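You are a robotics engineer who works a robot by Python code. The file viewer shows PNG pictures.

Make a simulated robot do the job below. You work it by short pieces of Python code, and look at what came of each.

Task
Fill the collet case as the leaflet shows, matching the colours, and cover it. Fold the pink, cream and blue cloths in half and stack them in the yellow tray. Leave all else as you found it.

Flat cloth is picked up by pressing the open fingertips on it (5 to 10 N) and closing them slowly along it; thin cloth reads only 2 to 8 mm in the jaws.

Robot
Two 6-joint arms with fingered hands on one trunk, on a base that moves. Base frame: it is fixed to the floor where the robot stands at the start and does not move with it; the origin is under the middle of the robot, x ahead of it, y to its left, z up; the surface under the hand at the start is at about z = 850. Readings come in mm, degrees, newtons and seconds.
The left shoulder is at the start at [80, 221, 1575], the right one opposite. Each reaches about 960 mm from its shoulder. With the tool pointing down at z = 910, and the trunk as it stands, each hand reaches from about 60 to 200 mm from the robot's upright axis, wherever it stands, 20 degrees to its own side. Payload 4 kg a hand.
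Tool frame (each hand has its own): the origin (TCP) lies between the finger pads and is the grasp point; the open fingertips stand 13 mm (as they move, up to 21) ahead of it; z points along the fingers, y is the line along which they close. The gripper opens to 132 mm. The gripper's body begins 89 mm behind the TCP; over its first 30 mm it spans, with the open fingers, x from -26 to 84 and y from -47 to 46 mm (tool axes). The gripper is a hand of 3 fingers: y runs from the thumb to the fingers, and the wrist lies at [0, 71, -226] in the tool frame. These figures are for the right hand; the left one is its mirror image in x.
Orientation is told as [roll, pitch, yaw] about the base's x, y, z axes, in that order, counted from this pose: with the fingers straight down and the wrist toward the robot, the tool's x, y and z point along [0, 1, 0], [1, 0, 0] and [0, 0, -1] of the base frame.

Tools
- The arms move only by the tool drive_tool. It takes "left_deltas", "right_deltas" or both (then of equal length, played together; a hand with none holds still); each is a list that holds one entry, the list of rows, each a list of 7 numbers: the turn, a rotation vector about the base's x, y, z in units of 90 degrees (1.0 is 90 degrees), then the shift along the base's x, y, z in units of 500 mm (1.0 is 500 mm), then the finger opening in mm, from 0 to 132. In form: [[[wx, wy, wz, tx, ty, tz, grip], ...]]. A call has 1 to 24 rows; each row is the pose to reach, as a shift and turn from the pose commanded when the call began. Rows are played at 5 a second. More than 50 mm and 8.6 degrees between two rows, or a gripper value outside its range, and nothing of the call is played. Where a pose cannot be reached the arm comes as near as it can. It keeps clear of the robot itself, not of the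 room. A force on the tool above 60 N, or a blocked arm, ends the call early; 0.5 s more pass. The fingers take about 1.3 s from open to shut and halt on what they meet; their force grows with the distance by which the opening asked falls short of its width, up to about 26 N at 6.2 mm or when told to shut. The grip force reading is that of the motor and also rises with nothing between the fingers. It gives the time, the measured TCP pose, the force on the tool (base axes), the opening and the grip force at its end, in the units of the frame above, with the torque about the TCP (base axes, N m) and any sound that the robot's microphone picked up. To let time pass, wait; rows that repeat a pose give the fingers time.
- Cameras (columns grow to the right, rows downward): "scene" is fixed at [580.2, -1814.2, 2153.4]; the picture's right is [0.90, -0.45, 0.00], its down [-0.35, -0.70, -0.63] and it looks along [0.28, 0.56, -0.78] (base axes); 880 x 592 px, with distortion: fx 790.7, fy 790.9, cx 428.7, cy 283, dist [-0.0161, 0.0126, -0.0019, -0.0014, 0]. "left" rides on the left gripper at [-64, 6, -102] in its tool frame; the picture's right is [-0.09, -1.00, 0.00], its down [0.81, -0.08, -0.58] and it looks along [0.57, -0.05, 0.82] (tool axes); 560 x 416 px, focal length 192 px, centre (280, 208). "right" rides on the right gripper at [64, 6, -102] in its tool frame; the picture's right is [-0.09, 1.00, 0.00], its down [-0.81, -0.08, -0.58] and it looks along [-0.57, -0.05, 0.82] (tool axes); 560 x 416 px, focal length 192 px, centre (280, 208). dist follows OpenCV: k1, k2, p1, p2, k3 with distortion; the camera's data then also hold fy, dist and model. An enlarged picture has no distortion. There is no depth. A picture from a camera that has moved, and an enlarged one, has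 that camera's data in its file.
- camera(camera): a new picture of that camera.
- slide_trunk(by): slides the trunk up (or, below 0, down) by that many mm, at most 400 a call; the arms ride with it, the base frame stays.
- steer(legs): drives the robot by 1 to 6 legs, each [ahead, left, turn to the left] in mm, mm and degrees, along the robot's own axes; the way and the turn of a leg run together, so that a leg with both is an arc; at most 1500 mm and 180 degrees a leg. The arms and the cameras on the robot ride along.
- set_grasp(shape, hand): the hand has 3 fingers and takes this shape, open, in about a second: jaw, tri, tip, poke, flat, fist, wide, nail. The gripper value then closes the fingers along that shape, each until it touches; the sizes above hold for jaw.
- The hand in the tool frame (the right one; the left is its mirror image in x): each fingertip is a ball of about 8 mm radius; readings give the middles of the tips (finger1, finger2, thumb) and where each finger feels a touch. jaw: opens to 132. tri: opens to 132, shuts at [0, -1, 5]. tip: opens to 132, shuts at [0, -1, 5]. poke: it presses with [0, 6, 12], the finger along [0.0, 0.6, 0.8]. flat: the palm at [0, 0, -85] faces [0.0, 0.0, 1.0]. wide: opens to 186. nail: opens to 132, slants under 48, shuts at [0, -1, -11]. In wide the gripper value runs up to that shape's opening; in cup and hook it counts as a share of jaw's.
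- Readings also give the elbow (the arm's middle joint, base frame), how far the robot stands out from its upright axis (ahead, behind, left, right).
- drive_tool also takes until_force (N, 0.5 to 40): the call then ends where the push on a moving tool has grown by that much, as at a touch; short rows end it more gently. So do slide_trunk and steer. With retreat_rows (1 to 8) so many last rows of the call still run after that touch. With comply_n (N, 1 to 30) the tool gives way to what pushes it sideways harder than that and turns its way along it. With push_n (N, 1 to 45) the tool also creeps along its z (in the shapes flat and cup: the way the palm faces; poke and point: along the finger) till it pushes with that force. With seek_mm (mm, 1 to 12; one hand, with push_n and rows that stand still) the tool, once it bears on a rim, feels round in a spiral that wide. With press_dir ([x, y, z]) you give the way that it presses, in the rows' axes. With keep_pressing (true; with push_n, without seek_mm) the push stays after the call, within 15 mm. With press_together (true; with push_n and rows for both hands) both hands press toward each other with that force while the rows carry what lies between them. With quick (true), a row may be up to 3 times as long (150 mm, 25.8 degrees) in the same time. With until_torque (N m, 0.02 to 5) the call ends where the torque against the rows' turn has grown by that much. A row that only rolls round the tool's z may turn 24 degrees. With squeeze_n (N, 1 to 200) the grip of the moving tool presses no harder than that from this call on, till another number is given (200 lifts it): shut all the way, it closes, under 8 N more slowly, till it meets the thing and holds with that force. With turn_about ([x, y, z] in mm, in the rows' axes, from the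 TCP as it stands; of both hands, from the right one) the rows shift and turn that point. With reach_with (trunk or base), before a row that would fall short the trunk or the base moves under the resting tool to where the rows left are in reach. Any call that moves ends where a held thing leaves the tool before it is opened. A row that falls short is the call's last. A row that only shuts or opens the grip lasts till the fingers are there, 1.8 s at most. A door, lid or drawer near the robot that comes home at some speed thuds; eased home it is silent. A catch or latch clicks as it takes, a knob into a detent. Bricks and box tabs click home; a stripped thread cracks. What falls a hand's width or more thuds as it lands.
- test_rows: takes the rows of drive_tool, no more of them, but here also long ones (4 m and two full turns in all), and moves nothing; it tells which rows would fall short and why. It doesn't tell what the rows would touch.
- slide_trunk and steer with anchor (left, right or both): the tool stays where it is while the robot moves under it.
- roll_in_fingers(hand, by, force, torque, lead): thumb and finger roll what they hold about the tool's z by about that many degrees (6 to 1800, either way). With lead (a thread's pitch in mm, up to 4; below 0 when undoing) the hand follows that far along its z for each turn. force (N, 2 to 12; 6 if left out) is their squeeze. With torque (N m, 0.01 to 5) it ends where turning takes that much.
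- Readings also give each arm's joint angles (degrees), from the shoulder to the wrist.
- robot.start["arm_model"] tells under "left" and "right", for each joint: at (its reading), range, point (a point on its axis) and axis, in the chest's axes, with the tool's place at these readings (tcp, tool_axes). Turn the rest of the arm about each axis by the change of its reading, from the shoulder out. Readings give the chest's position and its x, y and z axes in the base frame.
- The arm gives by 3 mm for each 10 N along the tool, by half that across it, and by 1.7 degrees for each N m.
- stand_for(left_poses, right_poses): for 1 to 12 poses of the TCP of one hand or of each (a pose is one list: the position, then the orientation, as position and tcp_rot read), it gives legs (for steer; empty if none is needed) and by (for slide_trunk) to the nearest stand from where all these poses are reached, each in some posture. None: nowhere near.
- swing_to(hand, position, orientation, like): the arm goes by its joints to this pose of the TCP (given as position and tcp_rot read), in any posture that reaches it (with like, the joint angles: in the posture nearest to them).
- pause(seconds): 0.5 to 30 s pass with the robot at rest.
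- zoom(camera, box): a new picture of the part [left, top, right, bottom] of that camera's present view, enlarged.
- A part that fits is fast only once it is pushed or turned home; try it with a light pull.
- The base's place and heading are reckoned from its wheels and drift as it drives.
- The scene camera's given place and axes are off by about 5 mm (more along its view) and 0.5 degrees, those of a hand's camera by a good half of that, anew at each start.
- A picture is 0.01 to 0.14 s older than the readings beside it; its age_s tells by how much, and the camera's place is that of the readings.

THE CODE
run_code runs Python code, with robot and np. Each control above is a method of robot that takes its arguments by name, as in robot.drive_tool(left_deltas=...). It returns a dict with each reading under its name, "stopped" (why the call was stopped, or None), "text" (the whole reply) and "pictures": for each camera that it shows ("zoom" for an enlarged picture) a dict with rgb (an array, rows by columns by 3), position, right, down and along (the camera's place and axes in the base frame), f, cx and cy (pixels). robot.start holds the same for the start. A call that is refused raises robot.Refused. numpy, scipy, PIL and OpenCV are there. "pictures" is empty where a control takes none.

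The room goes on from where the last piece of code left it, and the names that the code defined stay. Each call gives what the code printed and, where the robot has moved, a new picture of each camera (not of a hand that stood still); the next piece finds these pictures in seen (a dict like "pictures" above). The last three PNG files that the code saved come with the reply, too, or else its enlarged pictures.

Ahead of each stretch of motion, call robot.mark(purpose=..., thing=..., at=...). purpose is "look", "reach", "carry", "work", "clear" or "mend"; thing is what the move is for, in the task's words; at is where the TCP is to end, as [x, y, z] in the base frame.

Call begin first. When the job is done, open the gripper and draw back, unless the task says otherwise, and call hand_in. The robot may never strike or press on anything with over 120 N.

Request:
begin()

```text
The code runs in /workdir/runs/start0.
clock: 0.0
left_position: [567.5, 19.2, 946.9]
left_tcp_rot: [0.0, 0.0, 0.0]
left_wrist_force: [0.0, 0.0, 0.0]
left_moment: [0.0, 0.0, 0.0]
left_width: 131.9
left_grasp_force: 0.1
left_shape: jaw
left_fingertips: [[-12.2, 74.3, 4.8], [12.9, 73.9, 5.4], [0.2, -74.3, 3.4]]
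left_joint angles: [-19.9, 41.7, 0.0, 29.7, 13.4, -109.0, 19.9]
left_elbow: [341.0, 127.0, 1320.0]
right_position: [537.9, -428.4, 946.7]
right_tcp_rot: [0.1, 0.1, 0.0]
right_wrist_force: [0.0, 0.0, 0.0]
right_moment: [0.0, 0.0, 0.0]
right_width: 131.9
right_grasp_force: 0.0
right_shape: jaw
right_fingertips: [[11.5, 75.2, 5.5], [-11.5, 73.9, 4.4], [-0.3, -75.1, 3.8]]
right_joint angles: [21.5, 33.2, 0.0, 45.0, -15.1, -115.3, -23.4]
right_elbow: [301.0, -308.0, 1282.0]
trunk travel left (down, up): [-827.0, 13.0]
robot x, y, heading: [0.6, -0.4, 0.0]
stands out: [700.0, 290.0, 310.0, 480.0]
chest position: [5.2, -1.8, 1574.7]
chest axes: [[1.0, 0.0, -0.0033], [0.0, 1.0, 0.0011], [0.0033, -0.0011, 1.0]]
at 0 s; pictures: scene, right, left
```

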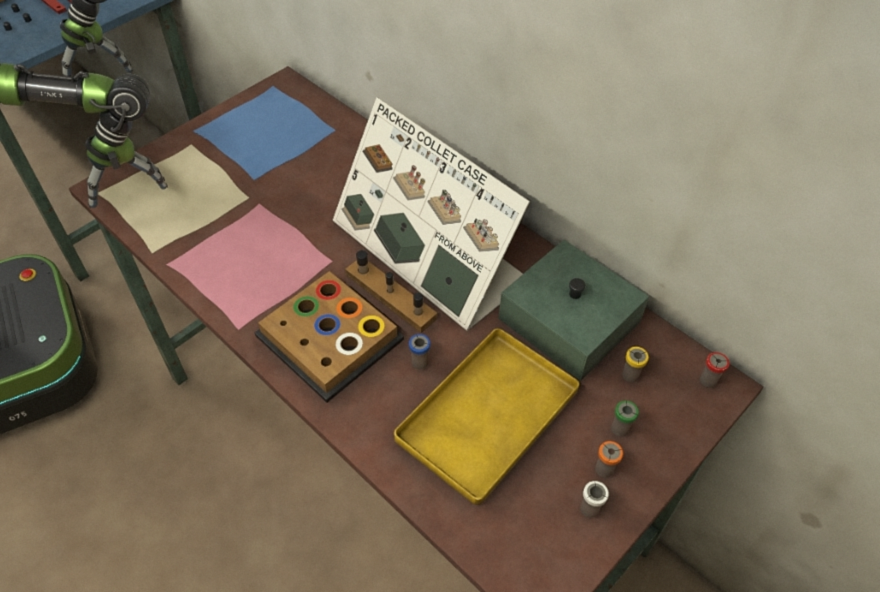

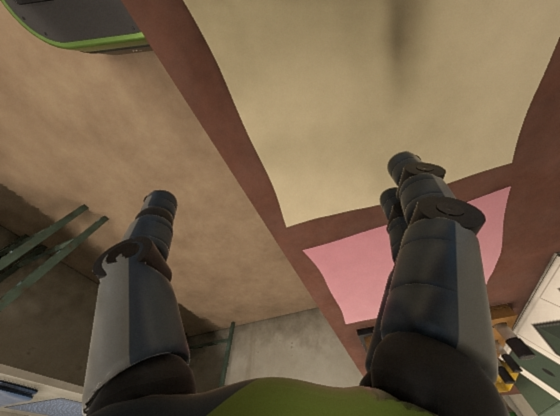

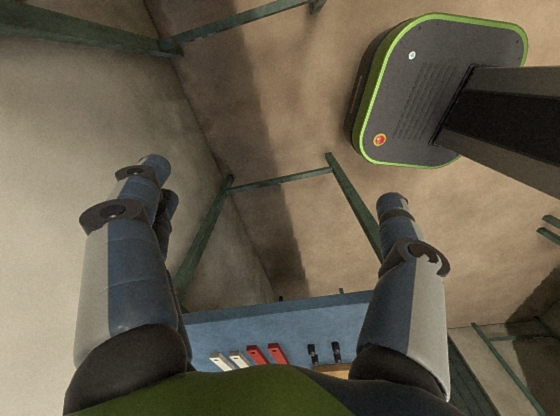

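```python
from PIL import Image
print(robot.start.keys())
for k,v in robot.start['pictures']['scene'].items():
    if k!='rgb': print(k,v)
def Z(cam,box,name):
    r=robot.zoom(camera=cam,box=box)
    p=r['pictures']['zoom']
    Image.fromarray(p['rgb']).save(name)
    return p
z1=Z('scene',[325,90,540,335],'z1.png')
print({k:v for k,v in z1.items() if k!='rgb'}, z1['rgb'].shape)
z2=Z('scene',[245,235,455,410],'z2.png')
z3=Z('scene',[480,230,770,530],'z3.png')
```

```text
dict_keys(['stopped', 'text', 'clock', 'left_position', 'left_tcp_rot', 'left_wrist_force', 'left_moment', 'left_width', 'left_grasp_force', 'left_shape', 'left_fingertips', 'left_joint angles', 'left_elbow', 'right_position', 'right_tcp_rot', 'right_wrist_force', 'right_moment', 'right_width', 'right_grasp_force', 'right_shape', 'right_fingertips', 'right_joint angles', 'right_elbow', 'trunk travel left (down, up)', 'robot x, y, heading', 'stands out', 'chest position', 'chest axes', 'pictures', 'arm_model'])
position [  580.2 -1814.2  2153.4]
right [ 0.8953 -0.4455  0.    ]
down [-0.3467 -0.6967 -0.628 ]
along [ 0.2798  0.5622 -0.7783]
f 790.7
cx 428.7
cy 283.0
fy 790.9
dist [-0.0161  0.0126 -0.0019 -0.0014  0.    ]
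model radial
age_s 0.091
{'position': array([  580.2, -1814.2,  2153.4]), 'right': array([ 0.8953, -0.4455,  0.    ]), 'down': array([-0.3467, -0.6967, -0.628 ]), 'along': array([ 0.2798,  0.5622, -0.7783]), 'f': 1893.7, 'cx': 430.7, 'cy': 461.9, 'age_s': 0.091} (587, 880, 3)
at 0 s; pictures: z1.png, z2.png, z3.png
```

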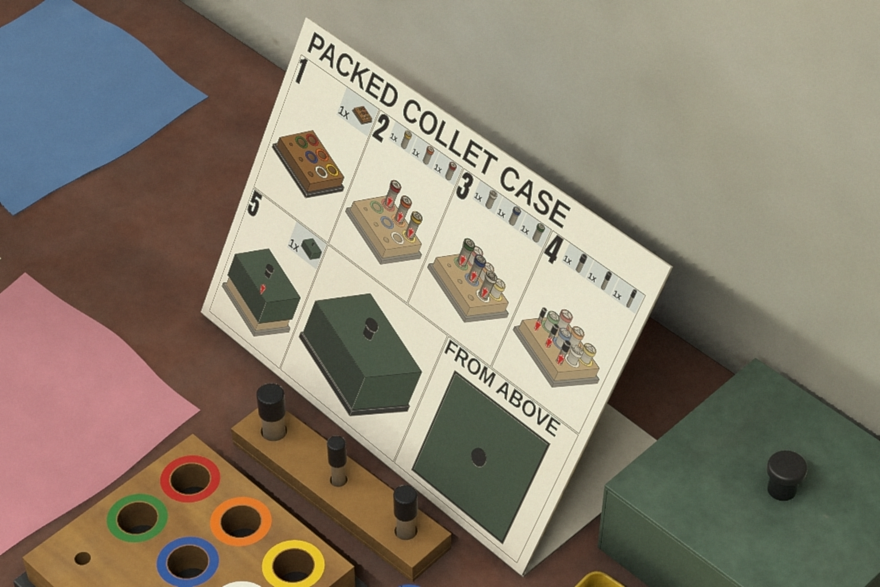

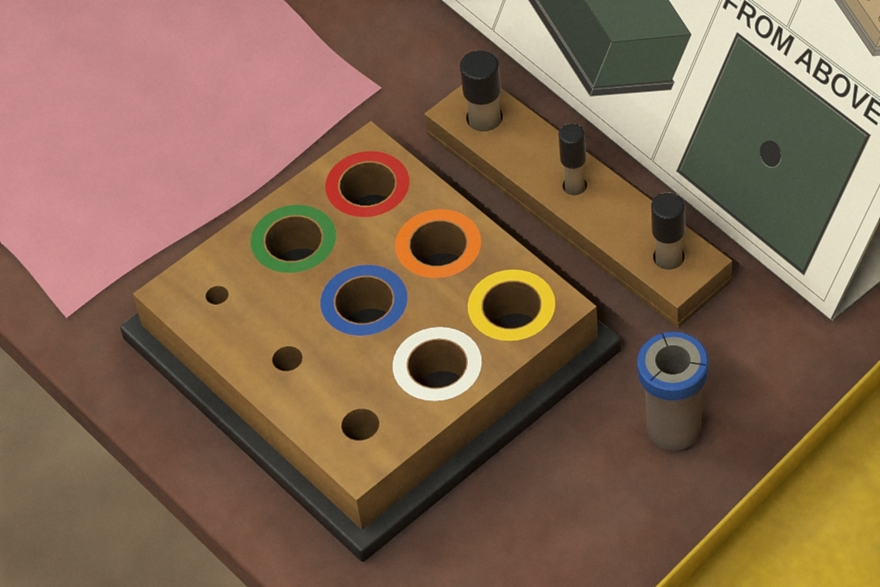

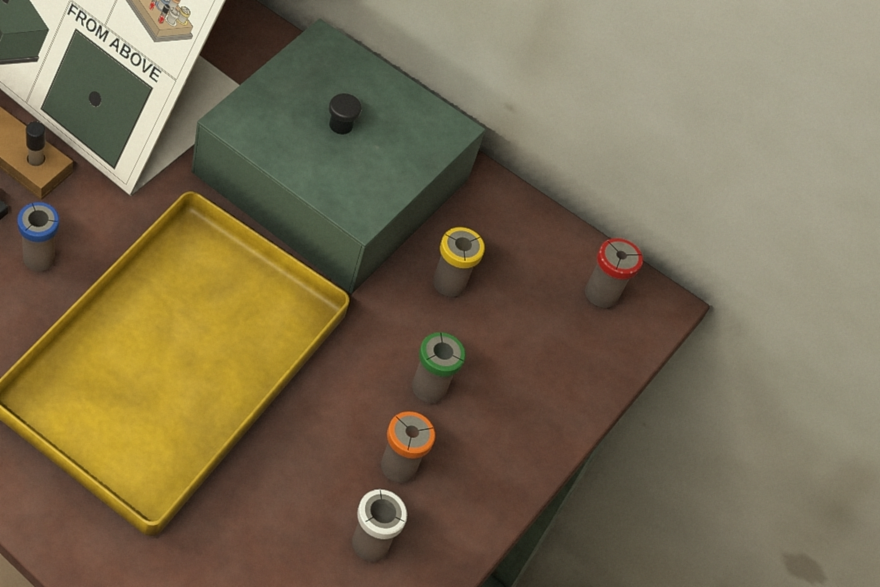

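```python
z4=Z('scene',[355,110,460,215],'z4.png')
z5=Z('scene',[420,160,530,265],'z5.png')
z6=Z('scene',[330,170,490,330],'z6.png')
print(robot.start['arm_model'])
```

```text
{'left': {'at': [-19.86, 41.65, 0.0, 29.73, 13.36, -109.02, 19.89], 'range': [[-107.0, 107.0], [-66.0, 124.0], [0.0, 0.0], [2.0, 147.0], [-164.0, 164.0], [-115.0, 115.0], [-172.0, 172.0]], 'point': [[74.4, 222.7, 103.7], [74.8, 222.6, 0.1], [145.4, 197.1, -83.7], [336.7, 128.0, -253.9], [423.1, 96.8, -324.4], [630.6, 21.9, -397.9], [585.9, 21.7, -451.8]], 'axis': [[-0.0033, 0.0011, 1.0], [-0.3398, -0.9405, -0.0001], [0.0, 0.0, 0.0], [-0.3398, -0.9405, -0.0001], [-0.8924, 0.3224, 0.3159], [-0.2619, -0.9399, 0.2192], [0.6383, 0.0017, 0.7698]], 'slides': [False, False, False, False, False, False, False], 'tcp': [561.2, 21.4, -623.9], 'tool_axes': [[0.0, 1.0, -0.0021], [1.0, 0.0, 0.0058], [0.0058, -0.0021, -1.0]]}, 'right': {'at': [21.46, 33.22, 0.0, 44.99, -15.06, -115.31, -23.35], 'range': [[-107.0, 107.0], [-66.0, 124.0], [0.0, 0.0], [2.0, 147.0], [-164.0, 164.0], [-115.0, 115.0], [-172.0, 172.0]], 'point': [[74.4, -218.9, 104.3], [74.8, -219.0, 0.6], [132.5, -241.7, -93.3], [296.5, -306.2, -291.4], [389.2, -342.6, -350.6], [601.2, -425.9, -397.4], [556.5, -426.0, -451.2]], 'axis': [[0.0033, -0.0011, -1.0], [-0.3659, -0.9306, -0.0001], [0.0, 0.0, 0.0], [-0.3659, -0.9306, -0.0001], [0.9117, -0.3584, -0.201], [-0.3048, -0.9178, 0.2544], [-0.6389, -0.0011, -0.7692]], 'slides': [False, False, False, False, False, False, False], 'tcp': [531.6, -426.2, -623.3], 'tool_axes': [[-0.0002, 1.0, -0.0012], [1.0, 0.0002, 0.005], [0.005, -0.0012, -1.0]]}}
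at 0 s; pictures: z4.png, z5.png, z6.png
```

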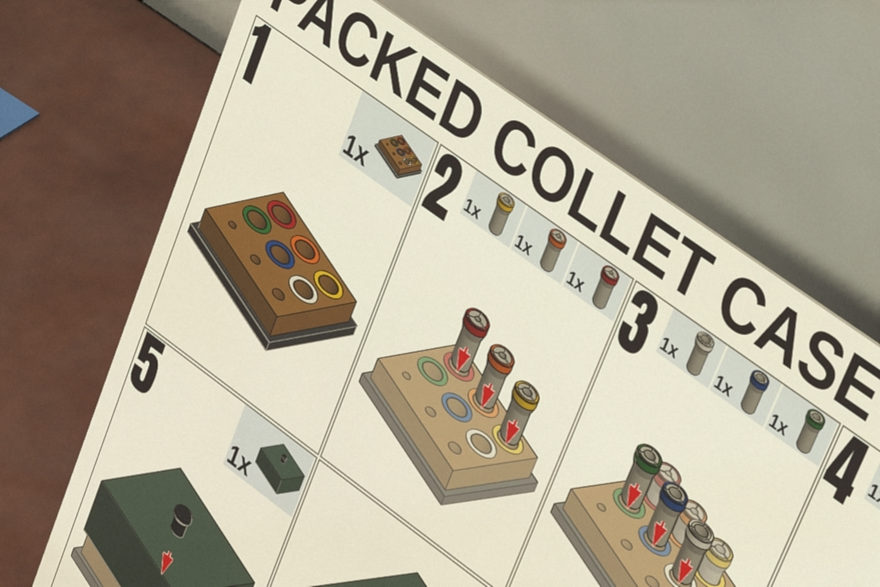

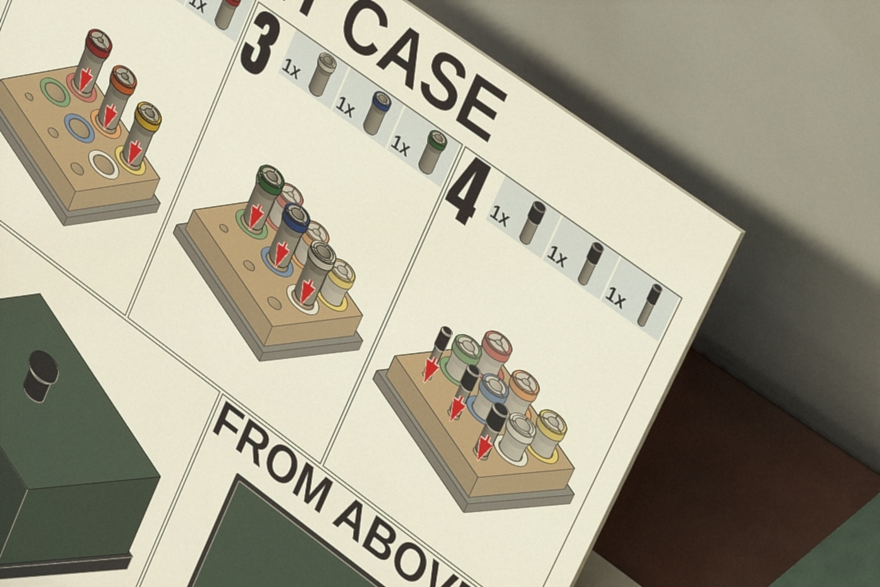

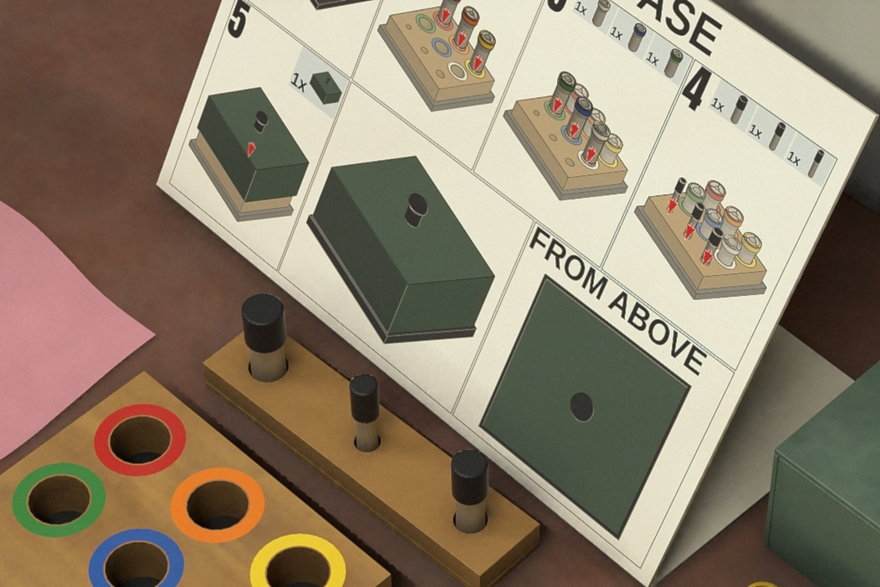

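```python
import cv2
def ray(p,u,v):
    if 'dist' in p and p.get('dist') is not None:
        K=np.array([[p['f'],0,p['cx']],[0,p.get('fy',p['f']),p['cy']],[0,0,1]])
        x,y=cv2.undistortPoints(np.array([[[u,v]]],float),K,np.array(p['dist'],float))[0,0]
    else:
        x=(u-p['cx'])/p['f']; y=(v-p['cy'])/p['f']
    d=x*np.array(p['right'])+y*np.array(p['down'])+np.array(p['along'])
    return np.array(p['position'],float),d/np.linalg.norm(d)
def bp(p,u,v,z):
    o,d=ray(p,u,v); return o+d*(z-o[2])/d[2]
def proj(p,X):
    d=np.array(X,float)-p['position']
    M=np.array([p['right'],p['down'],p['along']]).T
    c=np.linalg.solve(M,d)
    x,y=c[0]/c[2],c[1]/c[2]
    if 'dist' in p and p.get('dist') is not None:
        k1,k2,p1,p2,k3=p['dist']; r2=x*x+y*y
        k=1+k1*r2+k2*r2*r2+k3*r2**3
        x,y=x*k+2*p1*x*y+p2*(r2+2*x*x), y*k+p1*(r2+2*y*y)+2*p2*x*y
    return np.array([p['cx']+p['f']*x,p['cy']+p.get('fy',p['f'])*y])
S0=robot.start['pictures']['scene']
np.set_printoptions(precision=1,suppress=True,linewidth=160)
pts={'table_fl':(70,190),'table_bl':(289,67),'table_br':(763,386),'table_front':(483,591),'table_right':(597,591),
'blue1':(273,86),'blue2':(335,129),'blue3':(254,179),'blue4':(195,131),
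'cream1':(191,145),'cream2':(248,197),'cream3':(151,251),'cream4':(100,193),
'pink1':(259,204),'pink2':(332,261),'pink3':(238,329),'pink4':(167,264),
'leafL':(333,221),'leafR':(467,329),
}
for k,(u,v) in pts.items(): print(k,bp(S0,u,v,850))
for k,(u,v) in {'tray1':(498,328),'tray2':(580,382),'tray3':(478,503),'tray4':(393,435)}.items(): print(k,bp(S0,u,v,870))
for k,(u,v) in {'blue':(38,256),'yellow':(451,281),'red':(604,293),'green':(430,387),'orange':(399,466),'white':(371,543)}.items(): print(k,bp(z3,u,v,850))
print('case base',[bp(z2,u,v,850) for u,v in [(123,338),(363,561),(620,349)]])
print('cover base',[bp(z3,u,v,850) for u,v in [(193,171),(353,291),(473,172)]])
```

```text
table_fl [ 421.3 -249.   850. ]
table_bl [1044.9  -29.6  850. ]
table_br [ 1511.2 -1387.9   850. ]
table_front [  842.5 -1484.8   850. ]
table_right [ 1007.4 -1567.5   850. ]
blue1 [978.2 -89.  850. ]
blue2 [1059.5 -323.3  850. ]
blue3 [ 819.3 -405.4  850. ]
blue4 [ 742.4 -174.2  850. ]
cream1 [ 718.9 -221.1  850. ]
cream2 [ 787.5 -456.6  850. ]
cream3 [ 544.3 -521.7  850. ]
cream4 [ 482.2 -290.3  850. ]
pink1 [ 803.  -489.6  850. ]
pink2 [ 888.5 -724.7  850. ]
pink3 [ 650.  -808.1  850. ]
pink4 [ 566.  -574.1  850. ]
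leafL [ 935.3 -615.3  850. ]
leafR [ 1064.9 -1014.3   850. ]
tray1 [ 1114. -1052.   870.]
tray2 [ 1191.1 -1231.2   870. ]
tray3 [  902.1 -1356.7   870. ]
tray4 [  826.6 -1174.5   870. ]
blue [  944.  -1042.2   850. ]
yellow [ 1299.5 -1252.2   850. ]
red [ 1427.  -1331.2   850. ]
green [ 1212.  -1340.6   850. ]
orange [ 1139.5 -1394.8   850. ]
white [ 1075.3 -1445.    850. ]
case base [array([ 675.8, -840. ,  850. ]), array([  747.6, -1046.9,   850. ]), array([ 939.5, -980.2,  850. ])]
cover base [array([ 1136.7, -1019.3,   850. ]), array([ 1205.6, -1218.5,   850. ]), array([ 1399.7, -1151.6,   850. ])]
at 0 s; pictures: none, as the robot has not moved
```

```python
R0=robot.start['pictures']['right']; L0=robot.start['pictures']['left']
print({k:v for k,v in R0.items() if k!='rgb'})
print('legs',[bp(R0,u,v,0) for u,v in [(85,207),(105,218),(233,322)]])
print('base',[bp(L0,u,v,250) for u,v in [(360,150),(375,165),(440,167),(400,30),(430,13),(510,25),(527,40),(440,118),(470,67)]])
print('left table legs',[bp(L0,u,v,0) for u,v in [(328,153),(231,175),(545,215),(540,230),(475,325)]])
for k,(u,v) in {'cream3':(286,227),'cream2':(512,163),'pink4':(303,250),'pink1':(511,186),'pink3':(345,324)}.items(): print(k,bp(R0,u,v,850))
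zr=Z('right',[0,0,560,416],'a.png')
zl=Z('left',[280,0,560,230],'b.png')
zs=Z('scene',[0,0,350,440],'c.png')
```

```text
{'position': array([ 544.2, -363.8, 1048.1]), 'right': array([ 1. , -0.1, -0. ]), 'down': array([-0.1, -0.8,  0.6]), 'along': array([-0.1, -0.6, -0.8]), 'f': 192.4, 'cx': 280.0, 'cy': 208.0, 'age_s': 0.046}
legs [array([-815.8, -968.9,    0. ]), array([ -740.1, -1068.9,     0. ]), array([ -207.3, -2627.3,     0. ])]
base [array([214.8, 187.1, 250. ]), array([127.2, 245.8, 250. ]), array([-162.7,  228.6,  250. ]), array([ 215.2, -187.1,  250. ]), array([ 143.3, -231.3,  250. ]), array([-113.6, -228.8,  250. ]), array([-193.9, -201.5,  250. ]), array([-49.3,  38.8, 250. ]), array([ -60.1, -120.2,  250. ])]
left table legs [array([274. , 292.8,   0. ]), array([817.6, 476.5,   0. ]), array([-1309.8,   581.7,     0. ]), array([-1394.3,   711.3,     0. ]), array([-1917.3,  2145.5,     0. ])]
cream3 [ 536.1 -534.1  850. ]
cream2 [ 785.4 -466.1  850. ]
pink4 [ 557.8 -581.1  850. ]
pink1 [ 801.  -495.7  850. ]
pink3 [ 643.1 -822.3  850. ]
at 0 s; pictures: a.png, b.png, c.png
```

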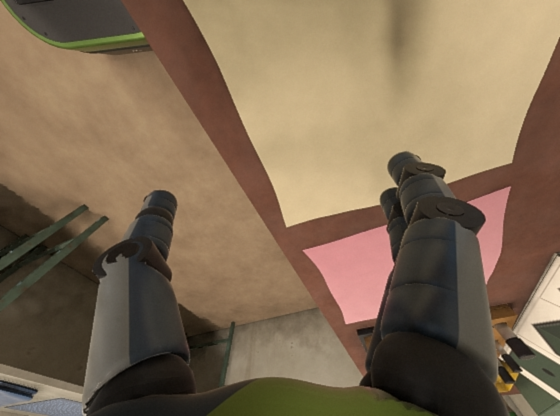

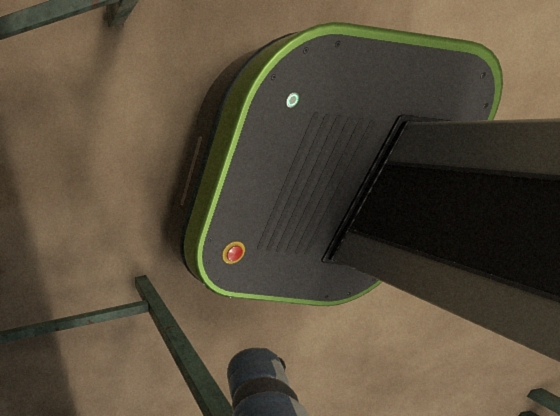

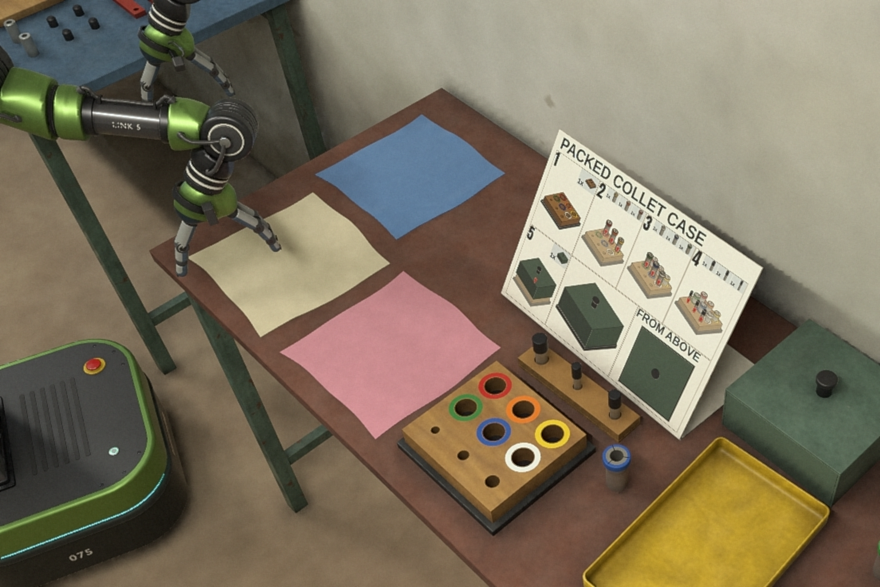

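```python
from scipy.spatial.transform import Rotation as Rot
from scipy.optimize import least_squares
AM=robot.start['arm_model']
R_home=np.array([[0,1,0],[1,0,0],[0,0,-1]],float).T
def Rrpy(rpy): return Rot.from_euler('xyz',rpy,degrees=True).as_matrix()@R_home
def rpyR(R): return Rot.from_matrix(R@R_home.T).as_euler('xyz',degrees=True)
def fk(hand,q,full=False):
    m=AM[hand]; R=np.eye(3); t=np.zeros(3); P=[]
    for i in range(7):
        p=np.array(m['point'][i]); a=np.array(m['axis'][i])
        P.append(R@p+t)
        if np.linalg.norm(a)<.5: continue
        Ri=Rot.from_rotvec(a/np.linalg.norm(a)*np.radians(q[i]-m['at'][i])).as_matrix()
        t=t+R@(p-Ri@p); R=R@Ri
    T=R@np.array(m['tcp'])+t; A=R@np.array(m['tool_axes']).T
    return (T,A,P) if full else (T,A)
IDX=[0,1,3,4,5,6]
def ik(hand,pc,Rc,q0=None):
    m=AM[hand]; lo=np.array([m['range'][i][0] for i in IDX]); hi=np.array([m['range'][i][1] for i in IDX])
    q0=np.array(m['at'] if q0 is None else q0,float)
    def f(x):
        q=np.zeros(7); q[IDX]=x; T,A=fk(hand,q)
        return np.r_[T-pc,200*Rot.from_matrix(A@Rc.T).as_rotvec()]
    s=least_squares(f,np.clip(q0[IDX],lo+.1,hi-.1),bounds=(lo,hi),xtol=1e-5,ftol=1e-5,max_nfev=60)
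    q=np.zeros(7); q[IDX]=s.x
    return q,np.linalg.norm(s.fun)
TH=19.0
def Rz(a): return Rot.from_euler('z',a,degrees=True).as_matrix()
def uv(p): return Rz(-TH)@np.array(p,float)
def xy(p): return Rz(TH)@np.array(p,float)
print('leg',uv(bp(S0,182,381,0)), 'rear right leg', uv(bp(S0,650,552,0)))
def tryik(hand,tgt,yaw,stand,cz,head=0,q0=None,tilt=(0,0)):
    pc=Rz(-head)@(np.array(tgt,float)-np.array([stand[0],stand[1],cz]))-np.array([5,0,0])
    return ik(hand,pc,Rz(-head)@Rrpy([tilt[0],tilt[1],yaw]),q0)
T={'yellow':(821,-1607,905),'red':(916,-1723,905),'orange':(623,-1690,905),'green':(709,-1662,905),'white':(546,-1716,905),'blue':(553,-1293,905),
'hR':(525,-1065,930),'hY':(525,-1185,930),'p1':(405,-1065,930),'p3':(405,-1185,930),'rack1':(610,-1000,920),'cover':(845,-1439,950),'coverhi':(845,-1439,1080),'case':(467,-1124,1080)}
for stand,cz in [((130,-1230),1400),((130,-1230),1480)]:
  for yaw in [-45,-90,-135]:
    print(stand,cz,yaw)
    for k,t in T.items():
        q,e=tryik('right',t,yaw,stand,cz,q0=[20,20,0,60,-40,-70,-90]); print('  ',k,q,round(e,1), 'elbow z',round(fk('right',q,True)[2][3][2]+cz))
```

```text
leg [ 359.4 -407.6    0. ] rear right leg [  945.2 -1789.1     0. ]
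(130, -1230) 1400 -45
   yellow [  17.4   62.6    0.    12.1   18.3 -107.4   27.9] 14.9 elbow z 1263
   red [ 23.   64.6   0.   12.2  14.3 -94.2  20.5] 95.2 elbow z 1275
   orange [  31.2   12.3    0.    90.3   12.3 -115.    21.6] 109.4 elbow z 1043
   green [  25.6   65.1    0.     2.    13.1 -112.6   19.5] 33.7 elbow z 1278
   white [  38.8    0.8    0.   104.2    5.3 -115.     9.6] 118.7 elbow z 1026
   blue [ -16.5    0.2    0.   111.2   40.9 -115.    82.1] 39.6 elbow z 1026
   hR [ -42.5   19.9    0.    92.2   42.8 -108.4  103. ] 0.0 elbow z 1061
   hY [ -30.8    7.5    0.   108.3   44.6 -115.    97.3] 14.5 elbow z 1034
   p1 [ -53.8    8.3    0.   108.5   41.3 -104.9  114.2] 0.0 elbow z 1035
   p3 [ -41.2   -4.7    0.   123.5   44.8 -113.9  107. ] 0.0 elbow z 1024
   rack1 [-41.6  37.3   0.   62.2  40.8 -99.5  93.7] 0.0 elbow z 1126
   cover [   3.3   65.9    0.    12.1   26.8 -108.1   43.2] 0.9 elbow z 1283
   coverhi [   3.2   80.7    0.     2.    28.1 -115.    47.1] 17.0 elbow z 1379
   case [ -40.5   13.4    0.   125.1   52.8 -115.   123.7] 49.2 elbow z 1045
(130, -1230) 1400 -90
   yellow [ 20.5  50.5   0.   35.3  37.7 -99.9  71.5] 0.0 elbow z 1192
   red [ 25.6  63.6   0.   12.2  35.3 -80.5  56.4] 73.5 elbow z 1269
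   orange [  36.3   17.4    0.    88.5   38.1 -115.    72.4] 44.2 elbow z 1055
   green [  29.5   31.4    0.    69.    38.8 -115.    74.1] 9.4 elbow z 1101
   white [  43.6    6.8    0.   101.3   35.  -115.    65.8] 68.0 elbow z 1033
   blue [-14.   -2.    0.  116.1  39.4 -99.9 116.1] 0.0 elbow z 1025
   hR [-44.9  12.6   0.  102.8  27.3 -85.3 140.2] 0.0 elbow z 1043
   hY [-31.6   1.8   0.  116.3  33.4 -93.7 131.3] 0.0 elbow z 1027
   p1 [-58.2   1.8   0.  116.5  20.1 -83.2 152.2] 0.0 elbow z 1027
   p3 [-44.9 -12.6   0.  130.9  27.3 -88.  141.5] 0.0 elbow z 1026
   rack1 [-43.5  28.2   0.   77.6  28.7 -77.5 134.4] 0.0 elbow z 1089
   cover [  5.4  45.3   0.   52.6  40.5 -99.7  91.1] 0.0 elbow z 1165
   coverhi [   5.5   50.3    0.    65.2   44.  -112.8  103.4] 0.0 elbow z 1191
   case [ -44.7   14.8    0.   129.8   29.5 -111.3  154. ] 0.0 elbow z 1048
(130, -1230) 1400 -135
   yellow [   1.2   22.2    0.    69.2  -30.8  -38.8 -172. ] 209.5 elbow z 1068
   red [  25.9   62.6    0.    12.1 -137.    58.7  -89.1] 41.3 elbow z 1263
   orange [  38.7   14.4    0.    95.7 -139.4  101.6  -72.1] 0.0 elbow z 1047
   green [   5.3   -2.9    0.    94.1  -39.6  -27.1 -172. ] 231.3 elbow z 1024
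   white [  48.     8.8    0.   103.3 -137.4  108.7  -77.4] 0.0 elbow z 1036
   blue [ -35.9  -13.2    0.   124.3  -12.2  -67.9 -172. ] 80.6 elbow z 1027
   hR [ -52.2   10.     0.   106.2   -5.6  -76.5 -172. ] 5.4 elbow z 1038
   hY [ -44.6   -3.5    0.   121.5   -6.9  -77.2 -172. ] 38.1 elbow z 1024
   p1 [ -66.6    1.1    0.   117.3  -13.7  -80.7 -160.7] 0.0 elbow z 1026
   p3 [ -56.   -15.2    0.   133.1   -7.   -78.6 -170. ] 0.0 elbow z 1029
   rack1 [ -49.7   25.     0.    82.6   -5.5  -67.8 -172. ] 11.4 elbow z 1077
   cover [  -8.7   28.4    0.    77.9  -12.2  -61.8 -172. ] 168.5 elbow z 1089
   coverhi [   0.3   38.6    0.    89.8   12.8  -89.1 -172. ] 168.3 elbow z 1132
   case [ -53.2   12.6    0.   133.    -5.6 -105.9 -172. ] 11.9 elbow z 1043
(130, -1230) 1480 -45
   yellow [ 17.4  56.6   0.   12.1  17.6 -97.1  25.3] 36.7 elbow z 1307
   red [ 22.9  58.8   0.   12.1  14.  -85.1  18.8] 116.3 elbow z 1320
   orange [  32.2   50.1    0.    15.9    8.9 -115.    13.1] 46.5 elbow z 1270
   green [  25.6   45.     0.    31.3   13.6 -115.    21. ] 6.1 elbow z 1243
   white [  39.     8.7    0.    84.3    4.7 -115.     8.3] 77.6 elbow z 1116
   blue [ -15.4    3.1    0.    96.5   38.4 -115.    72.9] 5.3 elbow z 1108
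   hR [-42.6  17.8   0.   81.8  40.7 -99.   94.4] 0.0 elbow z 1135
   hY [ -30.5    6.6    0.    96.7   41.5 -109.6   87.8] 0.0 elbow z 1113
   p1 [-53.9   5.3   0.   98.4  39.8 -94.9 105.6] 0.0 elbow z 1111
   p3 [ -41.3   -8.1    0.   113.    41.5 -103.7   97. ] 0.0 elbow z 1104
   rack1 [-41.6  38.5   0.   46.6  40.1 -88.6  84.4] 0.0 elbow z 1212
   cover [  3.3  59.8   0.   12.1  25.8 -98.6  39.4] 19.8 elbow z 1326
   coverhi [   3.3   67.9    0.    16.    28.1 -115.    46.7] 7.9 elbow z 1376
   case [ -41.9   10.1    0.   117.3   47.  -115.   114.3] 18.4 elbow z 1118
(130, -1230) 1480 -90
   yellow [ 20.4  55.5   0.   12.1  37.2 -82.7  59.6] 13.2 elbow z 1301
   red [ 25.3  57.7   0.   12.2  35.9 -72.   51.9] 95.9 elbow z 1314
   orange [  37.    21.2    0.    72.2   34.6 -115.    62.4] 3.6 elbow z 1145
   green [  29.6   32.5    0.    54.4   35.5 -106.2   64.7] 0.0 elbow z 1186
   white [  44.3   11.2    0.    84.7   31.8 -115.    57.4] 30.2 elbow z 1121
   blue [-14.1  -4.4   0.  105.   38.7 -89.4 107.7] 0.0 elbow z 1104
   hR [-45.    9.9   0.   92.7  28.4 -74.  134.1] 0.0 elbow z 1118
   hY [-31.6  -1.4   0.  106.1  33.7 -82.5 123.9] 0.0 elbow z 1105
   p1 [-58.2  -1.5   0.  106.2  21.2 -70.6 147.4] 0.0 elbow z 1105
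   p3 [-44.9 -16.    0.  119.9  28.3 -75.2 134.8] 0.0 elbow z 1110
   rack1 [-43.5  27.5   0.   65.4  30.8 -66.3 127.7] 0.0 elbow z 1166
   cover [  5.4  47.8   0.   34.5  39.9 -87.7  81. ] 0.0 elbow z 1258
   coverhi [   5.4   46.4    0.    59.    41.6 -105.3   96.1] 0.0 elbow z 1250
   case [-44.7   6.    0.  124.6  27.7 -98.9 147. ] 0.0 elbow z 1112
(130, -1230) 1480 -135
   yellow [  20.3   38.5    0.    44.  -141.2   68.7  -75.4] 0.0 elbow z 1212
   red [  25.5   56.4    0.    12.1 -133.2   50.4  -96.1] 65.8 elbow z 1306
   orange [  38.7   12.8    0.    84.5 -140.3   91.7  -80.4] 0.0 elbow z 1124
   green [  30.4   22.     0.    71.3 -141.3   83.3  -76.5] 0.0 elbow z 1148
   white [  48.     6.8    0.    92.3 -139.6   99.   -86.3] 0.0 elbow z 1113
   blue [ -36.1  -14.7    0.   112.2  -13.9  -54.8 -172. ] 73.3 elbow z 1108
   hR [ -51.9    7.2    0.    96.1   -5.2  -63.6 -172. ] 1.7 elbow z 1113
   hY [ -45.    -6.7    0.   110.9   -8.   -63.6 -172. ] 33.1 elbow z 1104
   p1 [ -66.7   -2.2    0.   107.   -14.7  -67.6 -157.2] 0.0 elbow z 1105
   p3 [ -56.1  -18.5    0.   122.    -7.7  -64.2 -168. ] 0.0 elbow z 1113
   rack1 [ -49.6   23.8    0.    71.1   -5.6  -55.1 -172. ] 7.7 elbow z 1153
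   cover [ -11.    28.5    0.    60.5  -22.6  -44.3 -172. ] 157.4 elbow z 1170
   coverhi [  -5.5   31.7    0.    84.1   -2.9  -73.3 -172. ] 171.4 elbow z 1182
   case [ -53.7    3.5    0.   127.6   -6.2  -91.4 -172. ] 6.1 elbow z 1109
at 0 s; pictures: none, as the robot has not moved
```

```python
zc=Z('scene',[255,268,401,366],'a.png')
zp=Z('scene',[320,240,466,338],'b.png')
zq=Z('scene',[540,420,686,518],'c.png')
print(zc['f'],zp['f'])
```

```text
4729.3 4733.4
at 0 s; pictures: a.png, b.png, c.png
```

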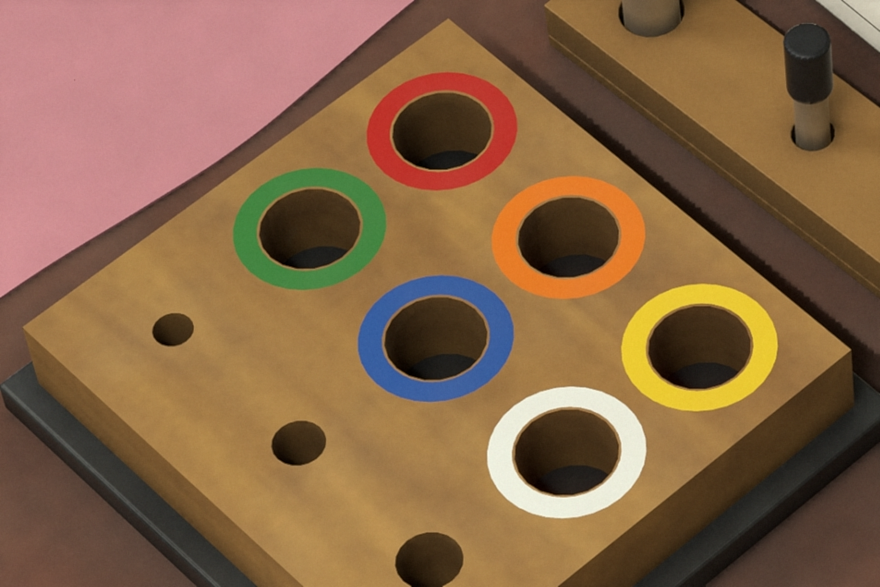

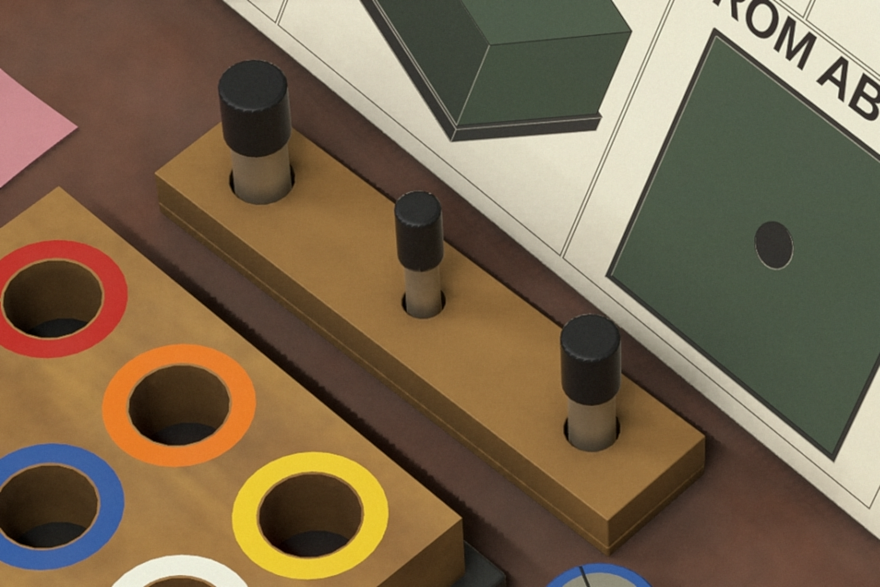

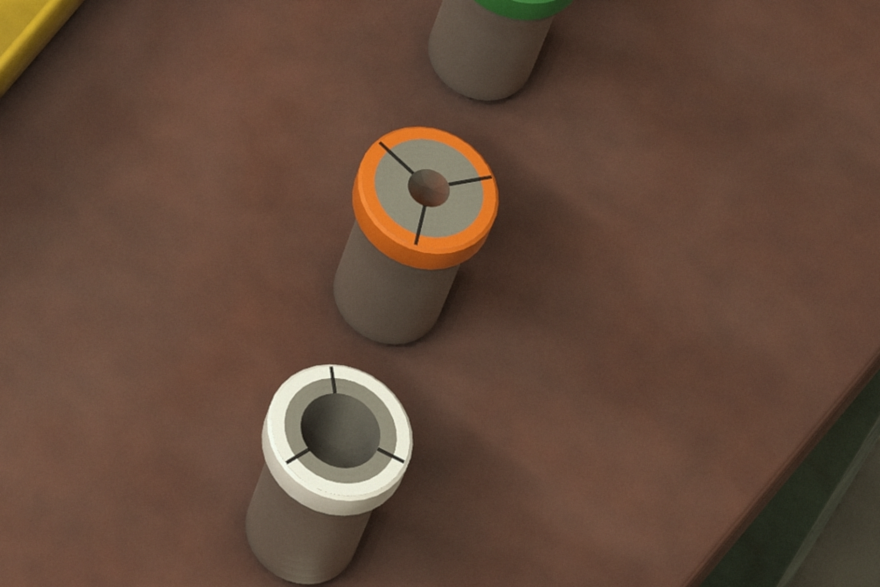

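```python
def height(p,top,bot,z0):
    B=bp(p,*bot,z0); o,d=ray(p,*top)
    s=np.dot(B[:2]-o[:2],d[:2])/np.dot(d[:2],d[:2]); X=o+s*d
    return X[2],np.linalg.norm(X[:2]-B[:2]),uv(B)
print('base plate',height(z2,(363,548),(363,561),850))
print('block',height(z2,(358,499),(361,527),860))
print('cover',height(z3,(362,245),(353,291),850))
print('rack',height(zp,(609,520),(610,556),850))
for k,c,w in [('red',(442,131),(392,492)),('orange',(568,237),(518,620)),('yellow',(699,347),(647,752)),('green',(310,228),(259,361)),('blue',(436,339),(384,487)),('white',(567,452),(514,620)),('s',(173,329),(152,194)),('m',(299,443),(272,326)),('l',(429,560),(395,463))]:
    print(k,uv(bp(zc,*c,890)),np.linalg.norm(bp(zc,w[0],c[1],890)-bp(zc,w[1],c[1],890)))
print('corners',[uv(bp(zc,u,v,890)) for u,v in [(448,19),(24,327),(851,350)]],uv(bp(z2,358,499,890)))
print('collet',height(zq,(428,188),(392,292),850),height(zq,(340,430),(305,531),850))
print('ring dia',np.linalg.norm(bp(zq,353,195,910)-bp(zq,498,195,910)),'body',np.linalg.norm(bp(zq,334,285,855)-bp(zq,453,285,855)))
for k,t,b,w,wb in [('L',(254,85),(262,180),(219,289),(233,291)),('S',(418,209),(423,302),(395,442),(406,441)),('M',(590,337),(592,430),(560,621),(568,616))]:
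    print(k,height(zp,t,b,870),np.linalg.norm(bp(zp,w[0],t[1],920)-bp(zp,w[1],t[1],920)),np.linalg.norm(bp(zp,wb[0],b[1],875)-bp(zp,wb[1],b[1],875)))
# leaflet top corners: solve on plane v=const
for (u,v),vv in [((377,97),-886),((529,201),-1306)]:
    o,d=ray(S0,u,v); o=uv(o); d=uv(d); print('leaf top',o+d*(vv-o[1])/d[1])
print('knob',height(z3,(345,105),(341,124),925))
```

```text
base plate (np.float64(863.6937817677883), np.float64(1.384641178501804), array([  366.1, -1233.3,   850. ]))
block (np.float64(889.4207530128729), np.float64(1.305316204688306), array([  376.6, -1220.9,   860. ]))
cover (np.float64(930.250591785644), np.float64(3.564905494496691), array([  743.2, -1544.6,   850. ]))
rack (np.float64(870.7303529436679), np.float64(0.1854524579276807), array([  605.1, -1246.9,   850. ]))
red [  528.  -1056.1   890. ] 34.083156929307464
orange [  527.9 -1120.5   890. ] 34.1515276947315
yellow [  527.8 -1185.1   890. ] 34.52395833748733
green [  469.7 -1056.1   890. ] 34.202757811679724
blue [  469.2 -1121.    890. ] 33.91069648085718
white [  469.4 -1185.3   890. ] 34.26475438050789
s [  411.1 -1056.1   890. ] 13.850328455942545
m [  410.9 -1120.9   890. ] 17.48090859752403
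l [  410.9 -1185.1   890. ] 21.606227986425896
corners [array([  562.1, -1020. ,   890. ]), array([  377.1, -1020.4,   890. ]), array([  562. , -1221.6,   890. ])] [  377.5 -1221.9   890. ]
collet (np.float64(916.5679267346209), np.float64(1.2366276017565885), array([  624.4, -1690.3,   850. ])) (np.float64(918.3457319880029), np.float64(1.216260486563446), array([  546. , -1717.3,   850. ]))
ring dia 42.13440969338275 body 35.63811266117791
L (np.float64(921.0255302352898), np.float64(0.5267685215066191), array([  624. , -1054.9,   870. ])) 24.144623220231924 20.39516886261522
S (np.float64(920.5437305859539), np.float64(0.22725791497559641), array([  625.9, -1135.1,   870. ])) 15.865882761011 12.053416932105396
M (np.float64(921.1914936735989), np.float64(0.14352164498526565), array([  627.8, -1215.8,   870. ])) 20.148618389918624 16.180037958086256
leaf top [ 838.6 -886.  1109.7]
leaf top [  832.1 -1306.   1104. ]
knob (np.float64(955.6369982991089), np.float64(0.4229101474043347), array([  847.8, -1434.6,   925. ]))
at 0 s; pictures: none, as the robot has not moved
```

```python
def unit(a): a=np.array(a,float); return a/np.linalg.norm(a)
def rv(a,deg): return Rot.from_rotvec(unit(a)*np.radians(deg)).as_matrix()
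def sang(a,p,q):
    a=unit(a); p=p-a*(p@a); q=q-a*(q@a); return np.degrees(np.arctan2(a@np.cross(p,q),p@q))
def wrap(a): return (a+180)%360-180
def aik(hand,pc,Rc,flip=False):
    m=AM[hand]; P=np.array(m['point']); A=np.array(m['axis']); at=np.array(m['at']); A0=np.array(m['tool_axes']).T
    w0=P[5]; W=pc+Rc@(A0.T@(w0-np.array(m['tcp'])))
    S=P[1]; E=P[3]; L1=np.linalg.norm(E-S); L2=np.linalg.norm(w0-E); D=np.linalg.norm(W-S)
    d1=sang(A[0],w0-S,W-S); R1=rv(A[0],d1)
    Dc=min(D,L1+L2-1e-3)
    bend=np.degrees(np.arccos(np.clip((Dc*Dc-L1*L1-L2*L2)/(2*L1*L2),-1,1))); b0=np.degrees(np.arccos(unit(E-S)@unit(w0-E)))
    d4=bend-b0; R4=rv(A[3],d4); w1=E+R4@(w0-E)
    d2=sang(A[1],w1-S,R1.T@(W-S)); Ra=R1@rv(A[1],d2)@R4
    Rw=Ra.T@Rc@A0.T; a5,a6,a7=unit(A[4]),unit(A[5]),unit(A[6]); t=Rw@a7
    ang=np.degrees(np.arccos(np.clip(a5@t,-1,1)))
    q6=ang if flip else -ang
    R6=rv(a6,q6-at[5]); d5=sang(a5,R6@a7,t); R7=(rv(a5,d5)@R6).T@Rw
    p=np.cross(a7,[0,1,0.]); d7=sang(a7,p,R7@p)
    q=np.array([wrap(at[0]+d1),at[1]+d2,0,at[3]+d4,wrap(at[4]+d5),q6,wrap(at[6]+d7)])
    rg=np.array(m['range']); mg=min(min(q[i]-rg[i][0],rg[i][1]-q[i]) for i in IDX)
    return q,mg,L1+L2-D
def tik(hand,tgt,yaw,st,tilt=None,flip=False):
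    u,v,head,cz=st
    pc=Rz(-head)@(np.array(tgt,float)-np.array([u,v,cz]))-np.array([5,0,0])
    R=Rrpy([0,0,yaw]) if tilt is None else tilt@Rrpy([0,0,yaw])
    return aik(hand,pc,Rz(-head)@R,flip)
print(tik('right',T['hR'],-90,(130,-1230,0,1400)))
picks={'yellow':(821,-1607),'red':(916,-1723),'orange':(623,-1690),'green':(709,-1662),'white':(546,-1716),'blue':(553,-1293),'rL':(624,-1055),'rM':(628,-1216)}
holes=[(528,-1056),(528,-1185),(411,-1056),(411,-1185)]
def score(st,verbose=False):
    s=1e9
    for k,p in picks.items():
        best=max((min(min(tik('right',(*p,z),y,st)[1],tik('right',(*p,z),y,st)[2]/1.5) for z in (905,1010)),y) for y in (-45,-75,-105,-135))
        if verbose: print(k,best)
        s=min(s,best[0])
    for p in holes:
        b=min(min(tik('right',(*p,z),-45,st)[1],tik('right',(*p,z),-45,st)[2]/1.5) for z in (915,1010))
        if verbose: print(p,b)
        s=min(s,b)
    best=max((min(min(tik('right',p,y,st)[1],tik('right',p,y,st)[2]/1.5) for p in [(845,-1439,948),(845,-1439,1000),(560,-1400,1050),(470,-1121,1050),(470,-1121,950)]),y) for y in (-60,-75,-90))
    if verbose: print('cover',best)
    return min(s,best[0])
res=[]
import time;t0=time.time()
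for u in (130,180):
  for v in (-1250,-1320,-1390):
    for head in (0,20):
      for cz in (1450,1500):
        res.append((score((u,v,head,cz)),(u,v,head,cz)))
print(time.time()-t0)
res.sort(reverse=True); print(res[:8]); score(res[0][1],True)
```

```text
(array([-44.9,  12.6,   0. , 102.8,  27.3, -85.3, 140.2]), np.float64(29.686772106549142), np.float64(213.46462145274512))
1.426307201385498
[(np.float64(5.886273283478445), (180, -1390, 0, 1450)), (np.float64(3.499204554011243), (180, -1390, 20, 1500)), (np.float64(0.7702599317300098), (130, -1390, 20, 1450)), (np.float64(-1.1592040097200424), (130, -1390, 20, 1500)), (np.float64(-2.2582058107200282), (180, -1320, 0, 1450)), (np.float64(-2.499387083845079), (180, -1320, 20, 1500)), (np.float64(-3.339267393438803), (180, -1390, 20, 1450)), (np.float64(-4.124910868661061), (130, -1320, 20, 1450))]
yellow (np.float64(27.526517682301446), -135)
red (np.float64(10.739063653300414), -135)
orange (np.float64(11.848330804207649), -135)
green (np.float64(17.763902652067813), -135)
white (np.float64(5.886273283478445), -135)
blue (np.float64(18.87387802499336), -105)
rL (np.float64(16.52899194591426), -75)
rM (np.float64(20.07581990712174), -105)
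(528, -1056) 20.313563146581103
(528, -1185) 7.498973217006963
(411, -1056) 21.54019166860205
(411, -1185) 11.310226833350512
cover (np.float64(7.191900219974826), -90)
at 0 s; pictures: none, as the robot has not moved
```

```python
def ms(t,y,st,hand='right'):
    q,mg,r=tik(hand,t,y,st); return min(mg,r/1.5)
def score(st,verbose=False,skip=()):
    s=1e9
    for k,p in picks.items():
        if k in skip: continue
        ys=(-45,-75,-105,-135,-160) if k[0]!='r' or k=='red' else (-45,-75,-100)
        best=max((min(ms((*p,z),y,st) for z in (905,1000)),y) for y in ys)
        if verbose: print(k,best,tik('right',(*p,905),best[1],st))
        s=min(s,best[0])
    for p in holes:
        b=min(ms((*p,z),-45,st) for z in (915,1000))
        if verbose: print(p,b,tik('right',(*p,915),-45,st))
        s=min(s,b)
    best=max((min(ms(p,y,st) for p in [(845,-1439,948),(845,-1439,1000),(560,-1400,1000),(470,-1121,1045),(470,-1121,950)]),y) for y in (-60,-75,-90,-105))
    if verbose: print('cover',best)
    return min(s,best[0])
res=[]
for u in (150,190,230):
  for v in (-1350,-1400,-1450):
    for head in (0,15,30):
      for cz in (1450,1490,1530,1570):
        res.append((round(score((u,v,head,cz)),1),(u,v,head,cz)))
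res.sort(reverse=True); print(res[:14]); score(res[0][1],True)
```

```text
[(np.float64(14.9), (150, -1450, 30, 1530)), (np.float64(14.5), (190, -1400, 15, 1530)), (np.float64(14.0), (230, -1400, 15, 1570)), (np.float64(13.9), (230, -1350, 0, 1530)), (np.float64(13.7), (190, -1400, 30, 1570)), (np.float64(13.5), (190, -1400, 0, 1490)), (np.float64(13.3), (230, -1350, 15, 1570)), (np.float64(13.3), (230, -1450, 30, 1570)), (np.float64(12.9), (190, -1450, 30, 1570)), (np.float64(12.8), (190, -1450, 30, 1530)), (np.float64(12.7), (190, -1350, 15, 1530)), (np.float64(12.3), (230, -1400, 15, 1530)), (np.float64(12.3), (150, -1350, 30, 1530)), (np.float64(12.3), (150, -1400, 15, 1490))]
yellow (np.float64(34.71501215055618), -135) (array([ 37.4,  10.1,   0. ,  79.8,  33.6, -67. , 120.5]), np.float64(48.04518143126279), np.float64(121.7688947801671))
red (np.float64(31.045047166638824), -160) (array([ 45.9,  27.6,   0. ,  54.1,  28.7, -51.4, 132.1]), np.float64(39.90504097115297), np.float64(47.79251353795712))
orange (np.float64(21.622447087786043), -160) (array([ 56.9, -19.4,   0. , 110. ,  31.2, -64.6, 126.1]), np.float64(37.02784275386725), np.float64(246.52026901909937))
green (np.float64(26.756343063707845), -160) (array([ 45.5,  -8.7,   0. , 100.9,  25.3, -60.6, 138.2]), np.float64(33.754830868127385), np.float64(205.14141263044587))
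white (np.float64(16.078359417406233), -160) (array([ 73.3, -26.8,   0. , 115. ,  37. , -71.8, 110.1]), np.float64(31.962894183182556), np.float64(270.9072853555537))
blue (np.float64(30.89312569101463), -160) (array([ -31. ,   -8.9,    0. ,  101.2,  -28.1,  -63.1, -132.7]), np.float64(39.30934753373282), np.float64(206.35122985098394))
rL (np.float64(16.141218795964203), -75) (array([-26.7,  34.8,   0. ,  42. ,  36.6, -53.8, 115.7]), np.float64(39.954666425839335), np.float64(24.211828193946303))
rM (np.float64(30.804413021206116), -75) (array([-14.9,  10.3,   0. ,  79.4,  36.2, -71.3, 113.7]), np.float64(43.72383753450764), np.float64(120.55269139734867))
(528, -1056) 29.396451725277455 (array([-33.3,  29.7,   0. ,  52.5,  40. , -72.4,  99.2]), np.float64(42.62529474835898), np.float64(44.09467758791618))
(528, -1185) 19.52831775806301 (array([-25.8,   9.3,   0. ,  82.5,  39.5, -84.6,  99.5]), np.float64(30.38715052634798), np.float64(131.5555072480281))
(411, -1056) 34.258363319853245 (array([-45.1,  21.2,   0. ,  66. ,  36.8, -69. , 112.2]), np.float64(46.037754605376264), np.float64(77.94193335758382))
(411, -1185) 26.528530924415463 (array([-40.2,   0.9,   0. ,  92.8,  36.8, -77.1, 112.2]), np.float64(37.93202823900887), np.float64(170.75714691719793))
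cover (np.float64(14.895485504408697), -75)
at 0 s; pictures: none, as the robot has not moved
```

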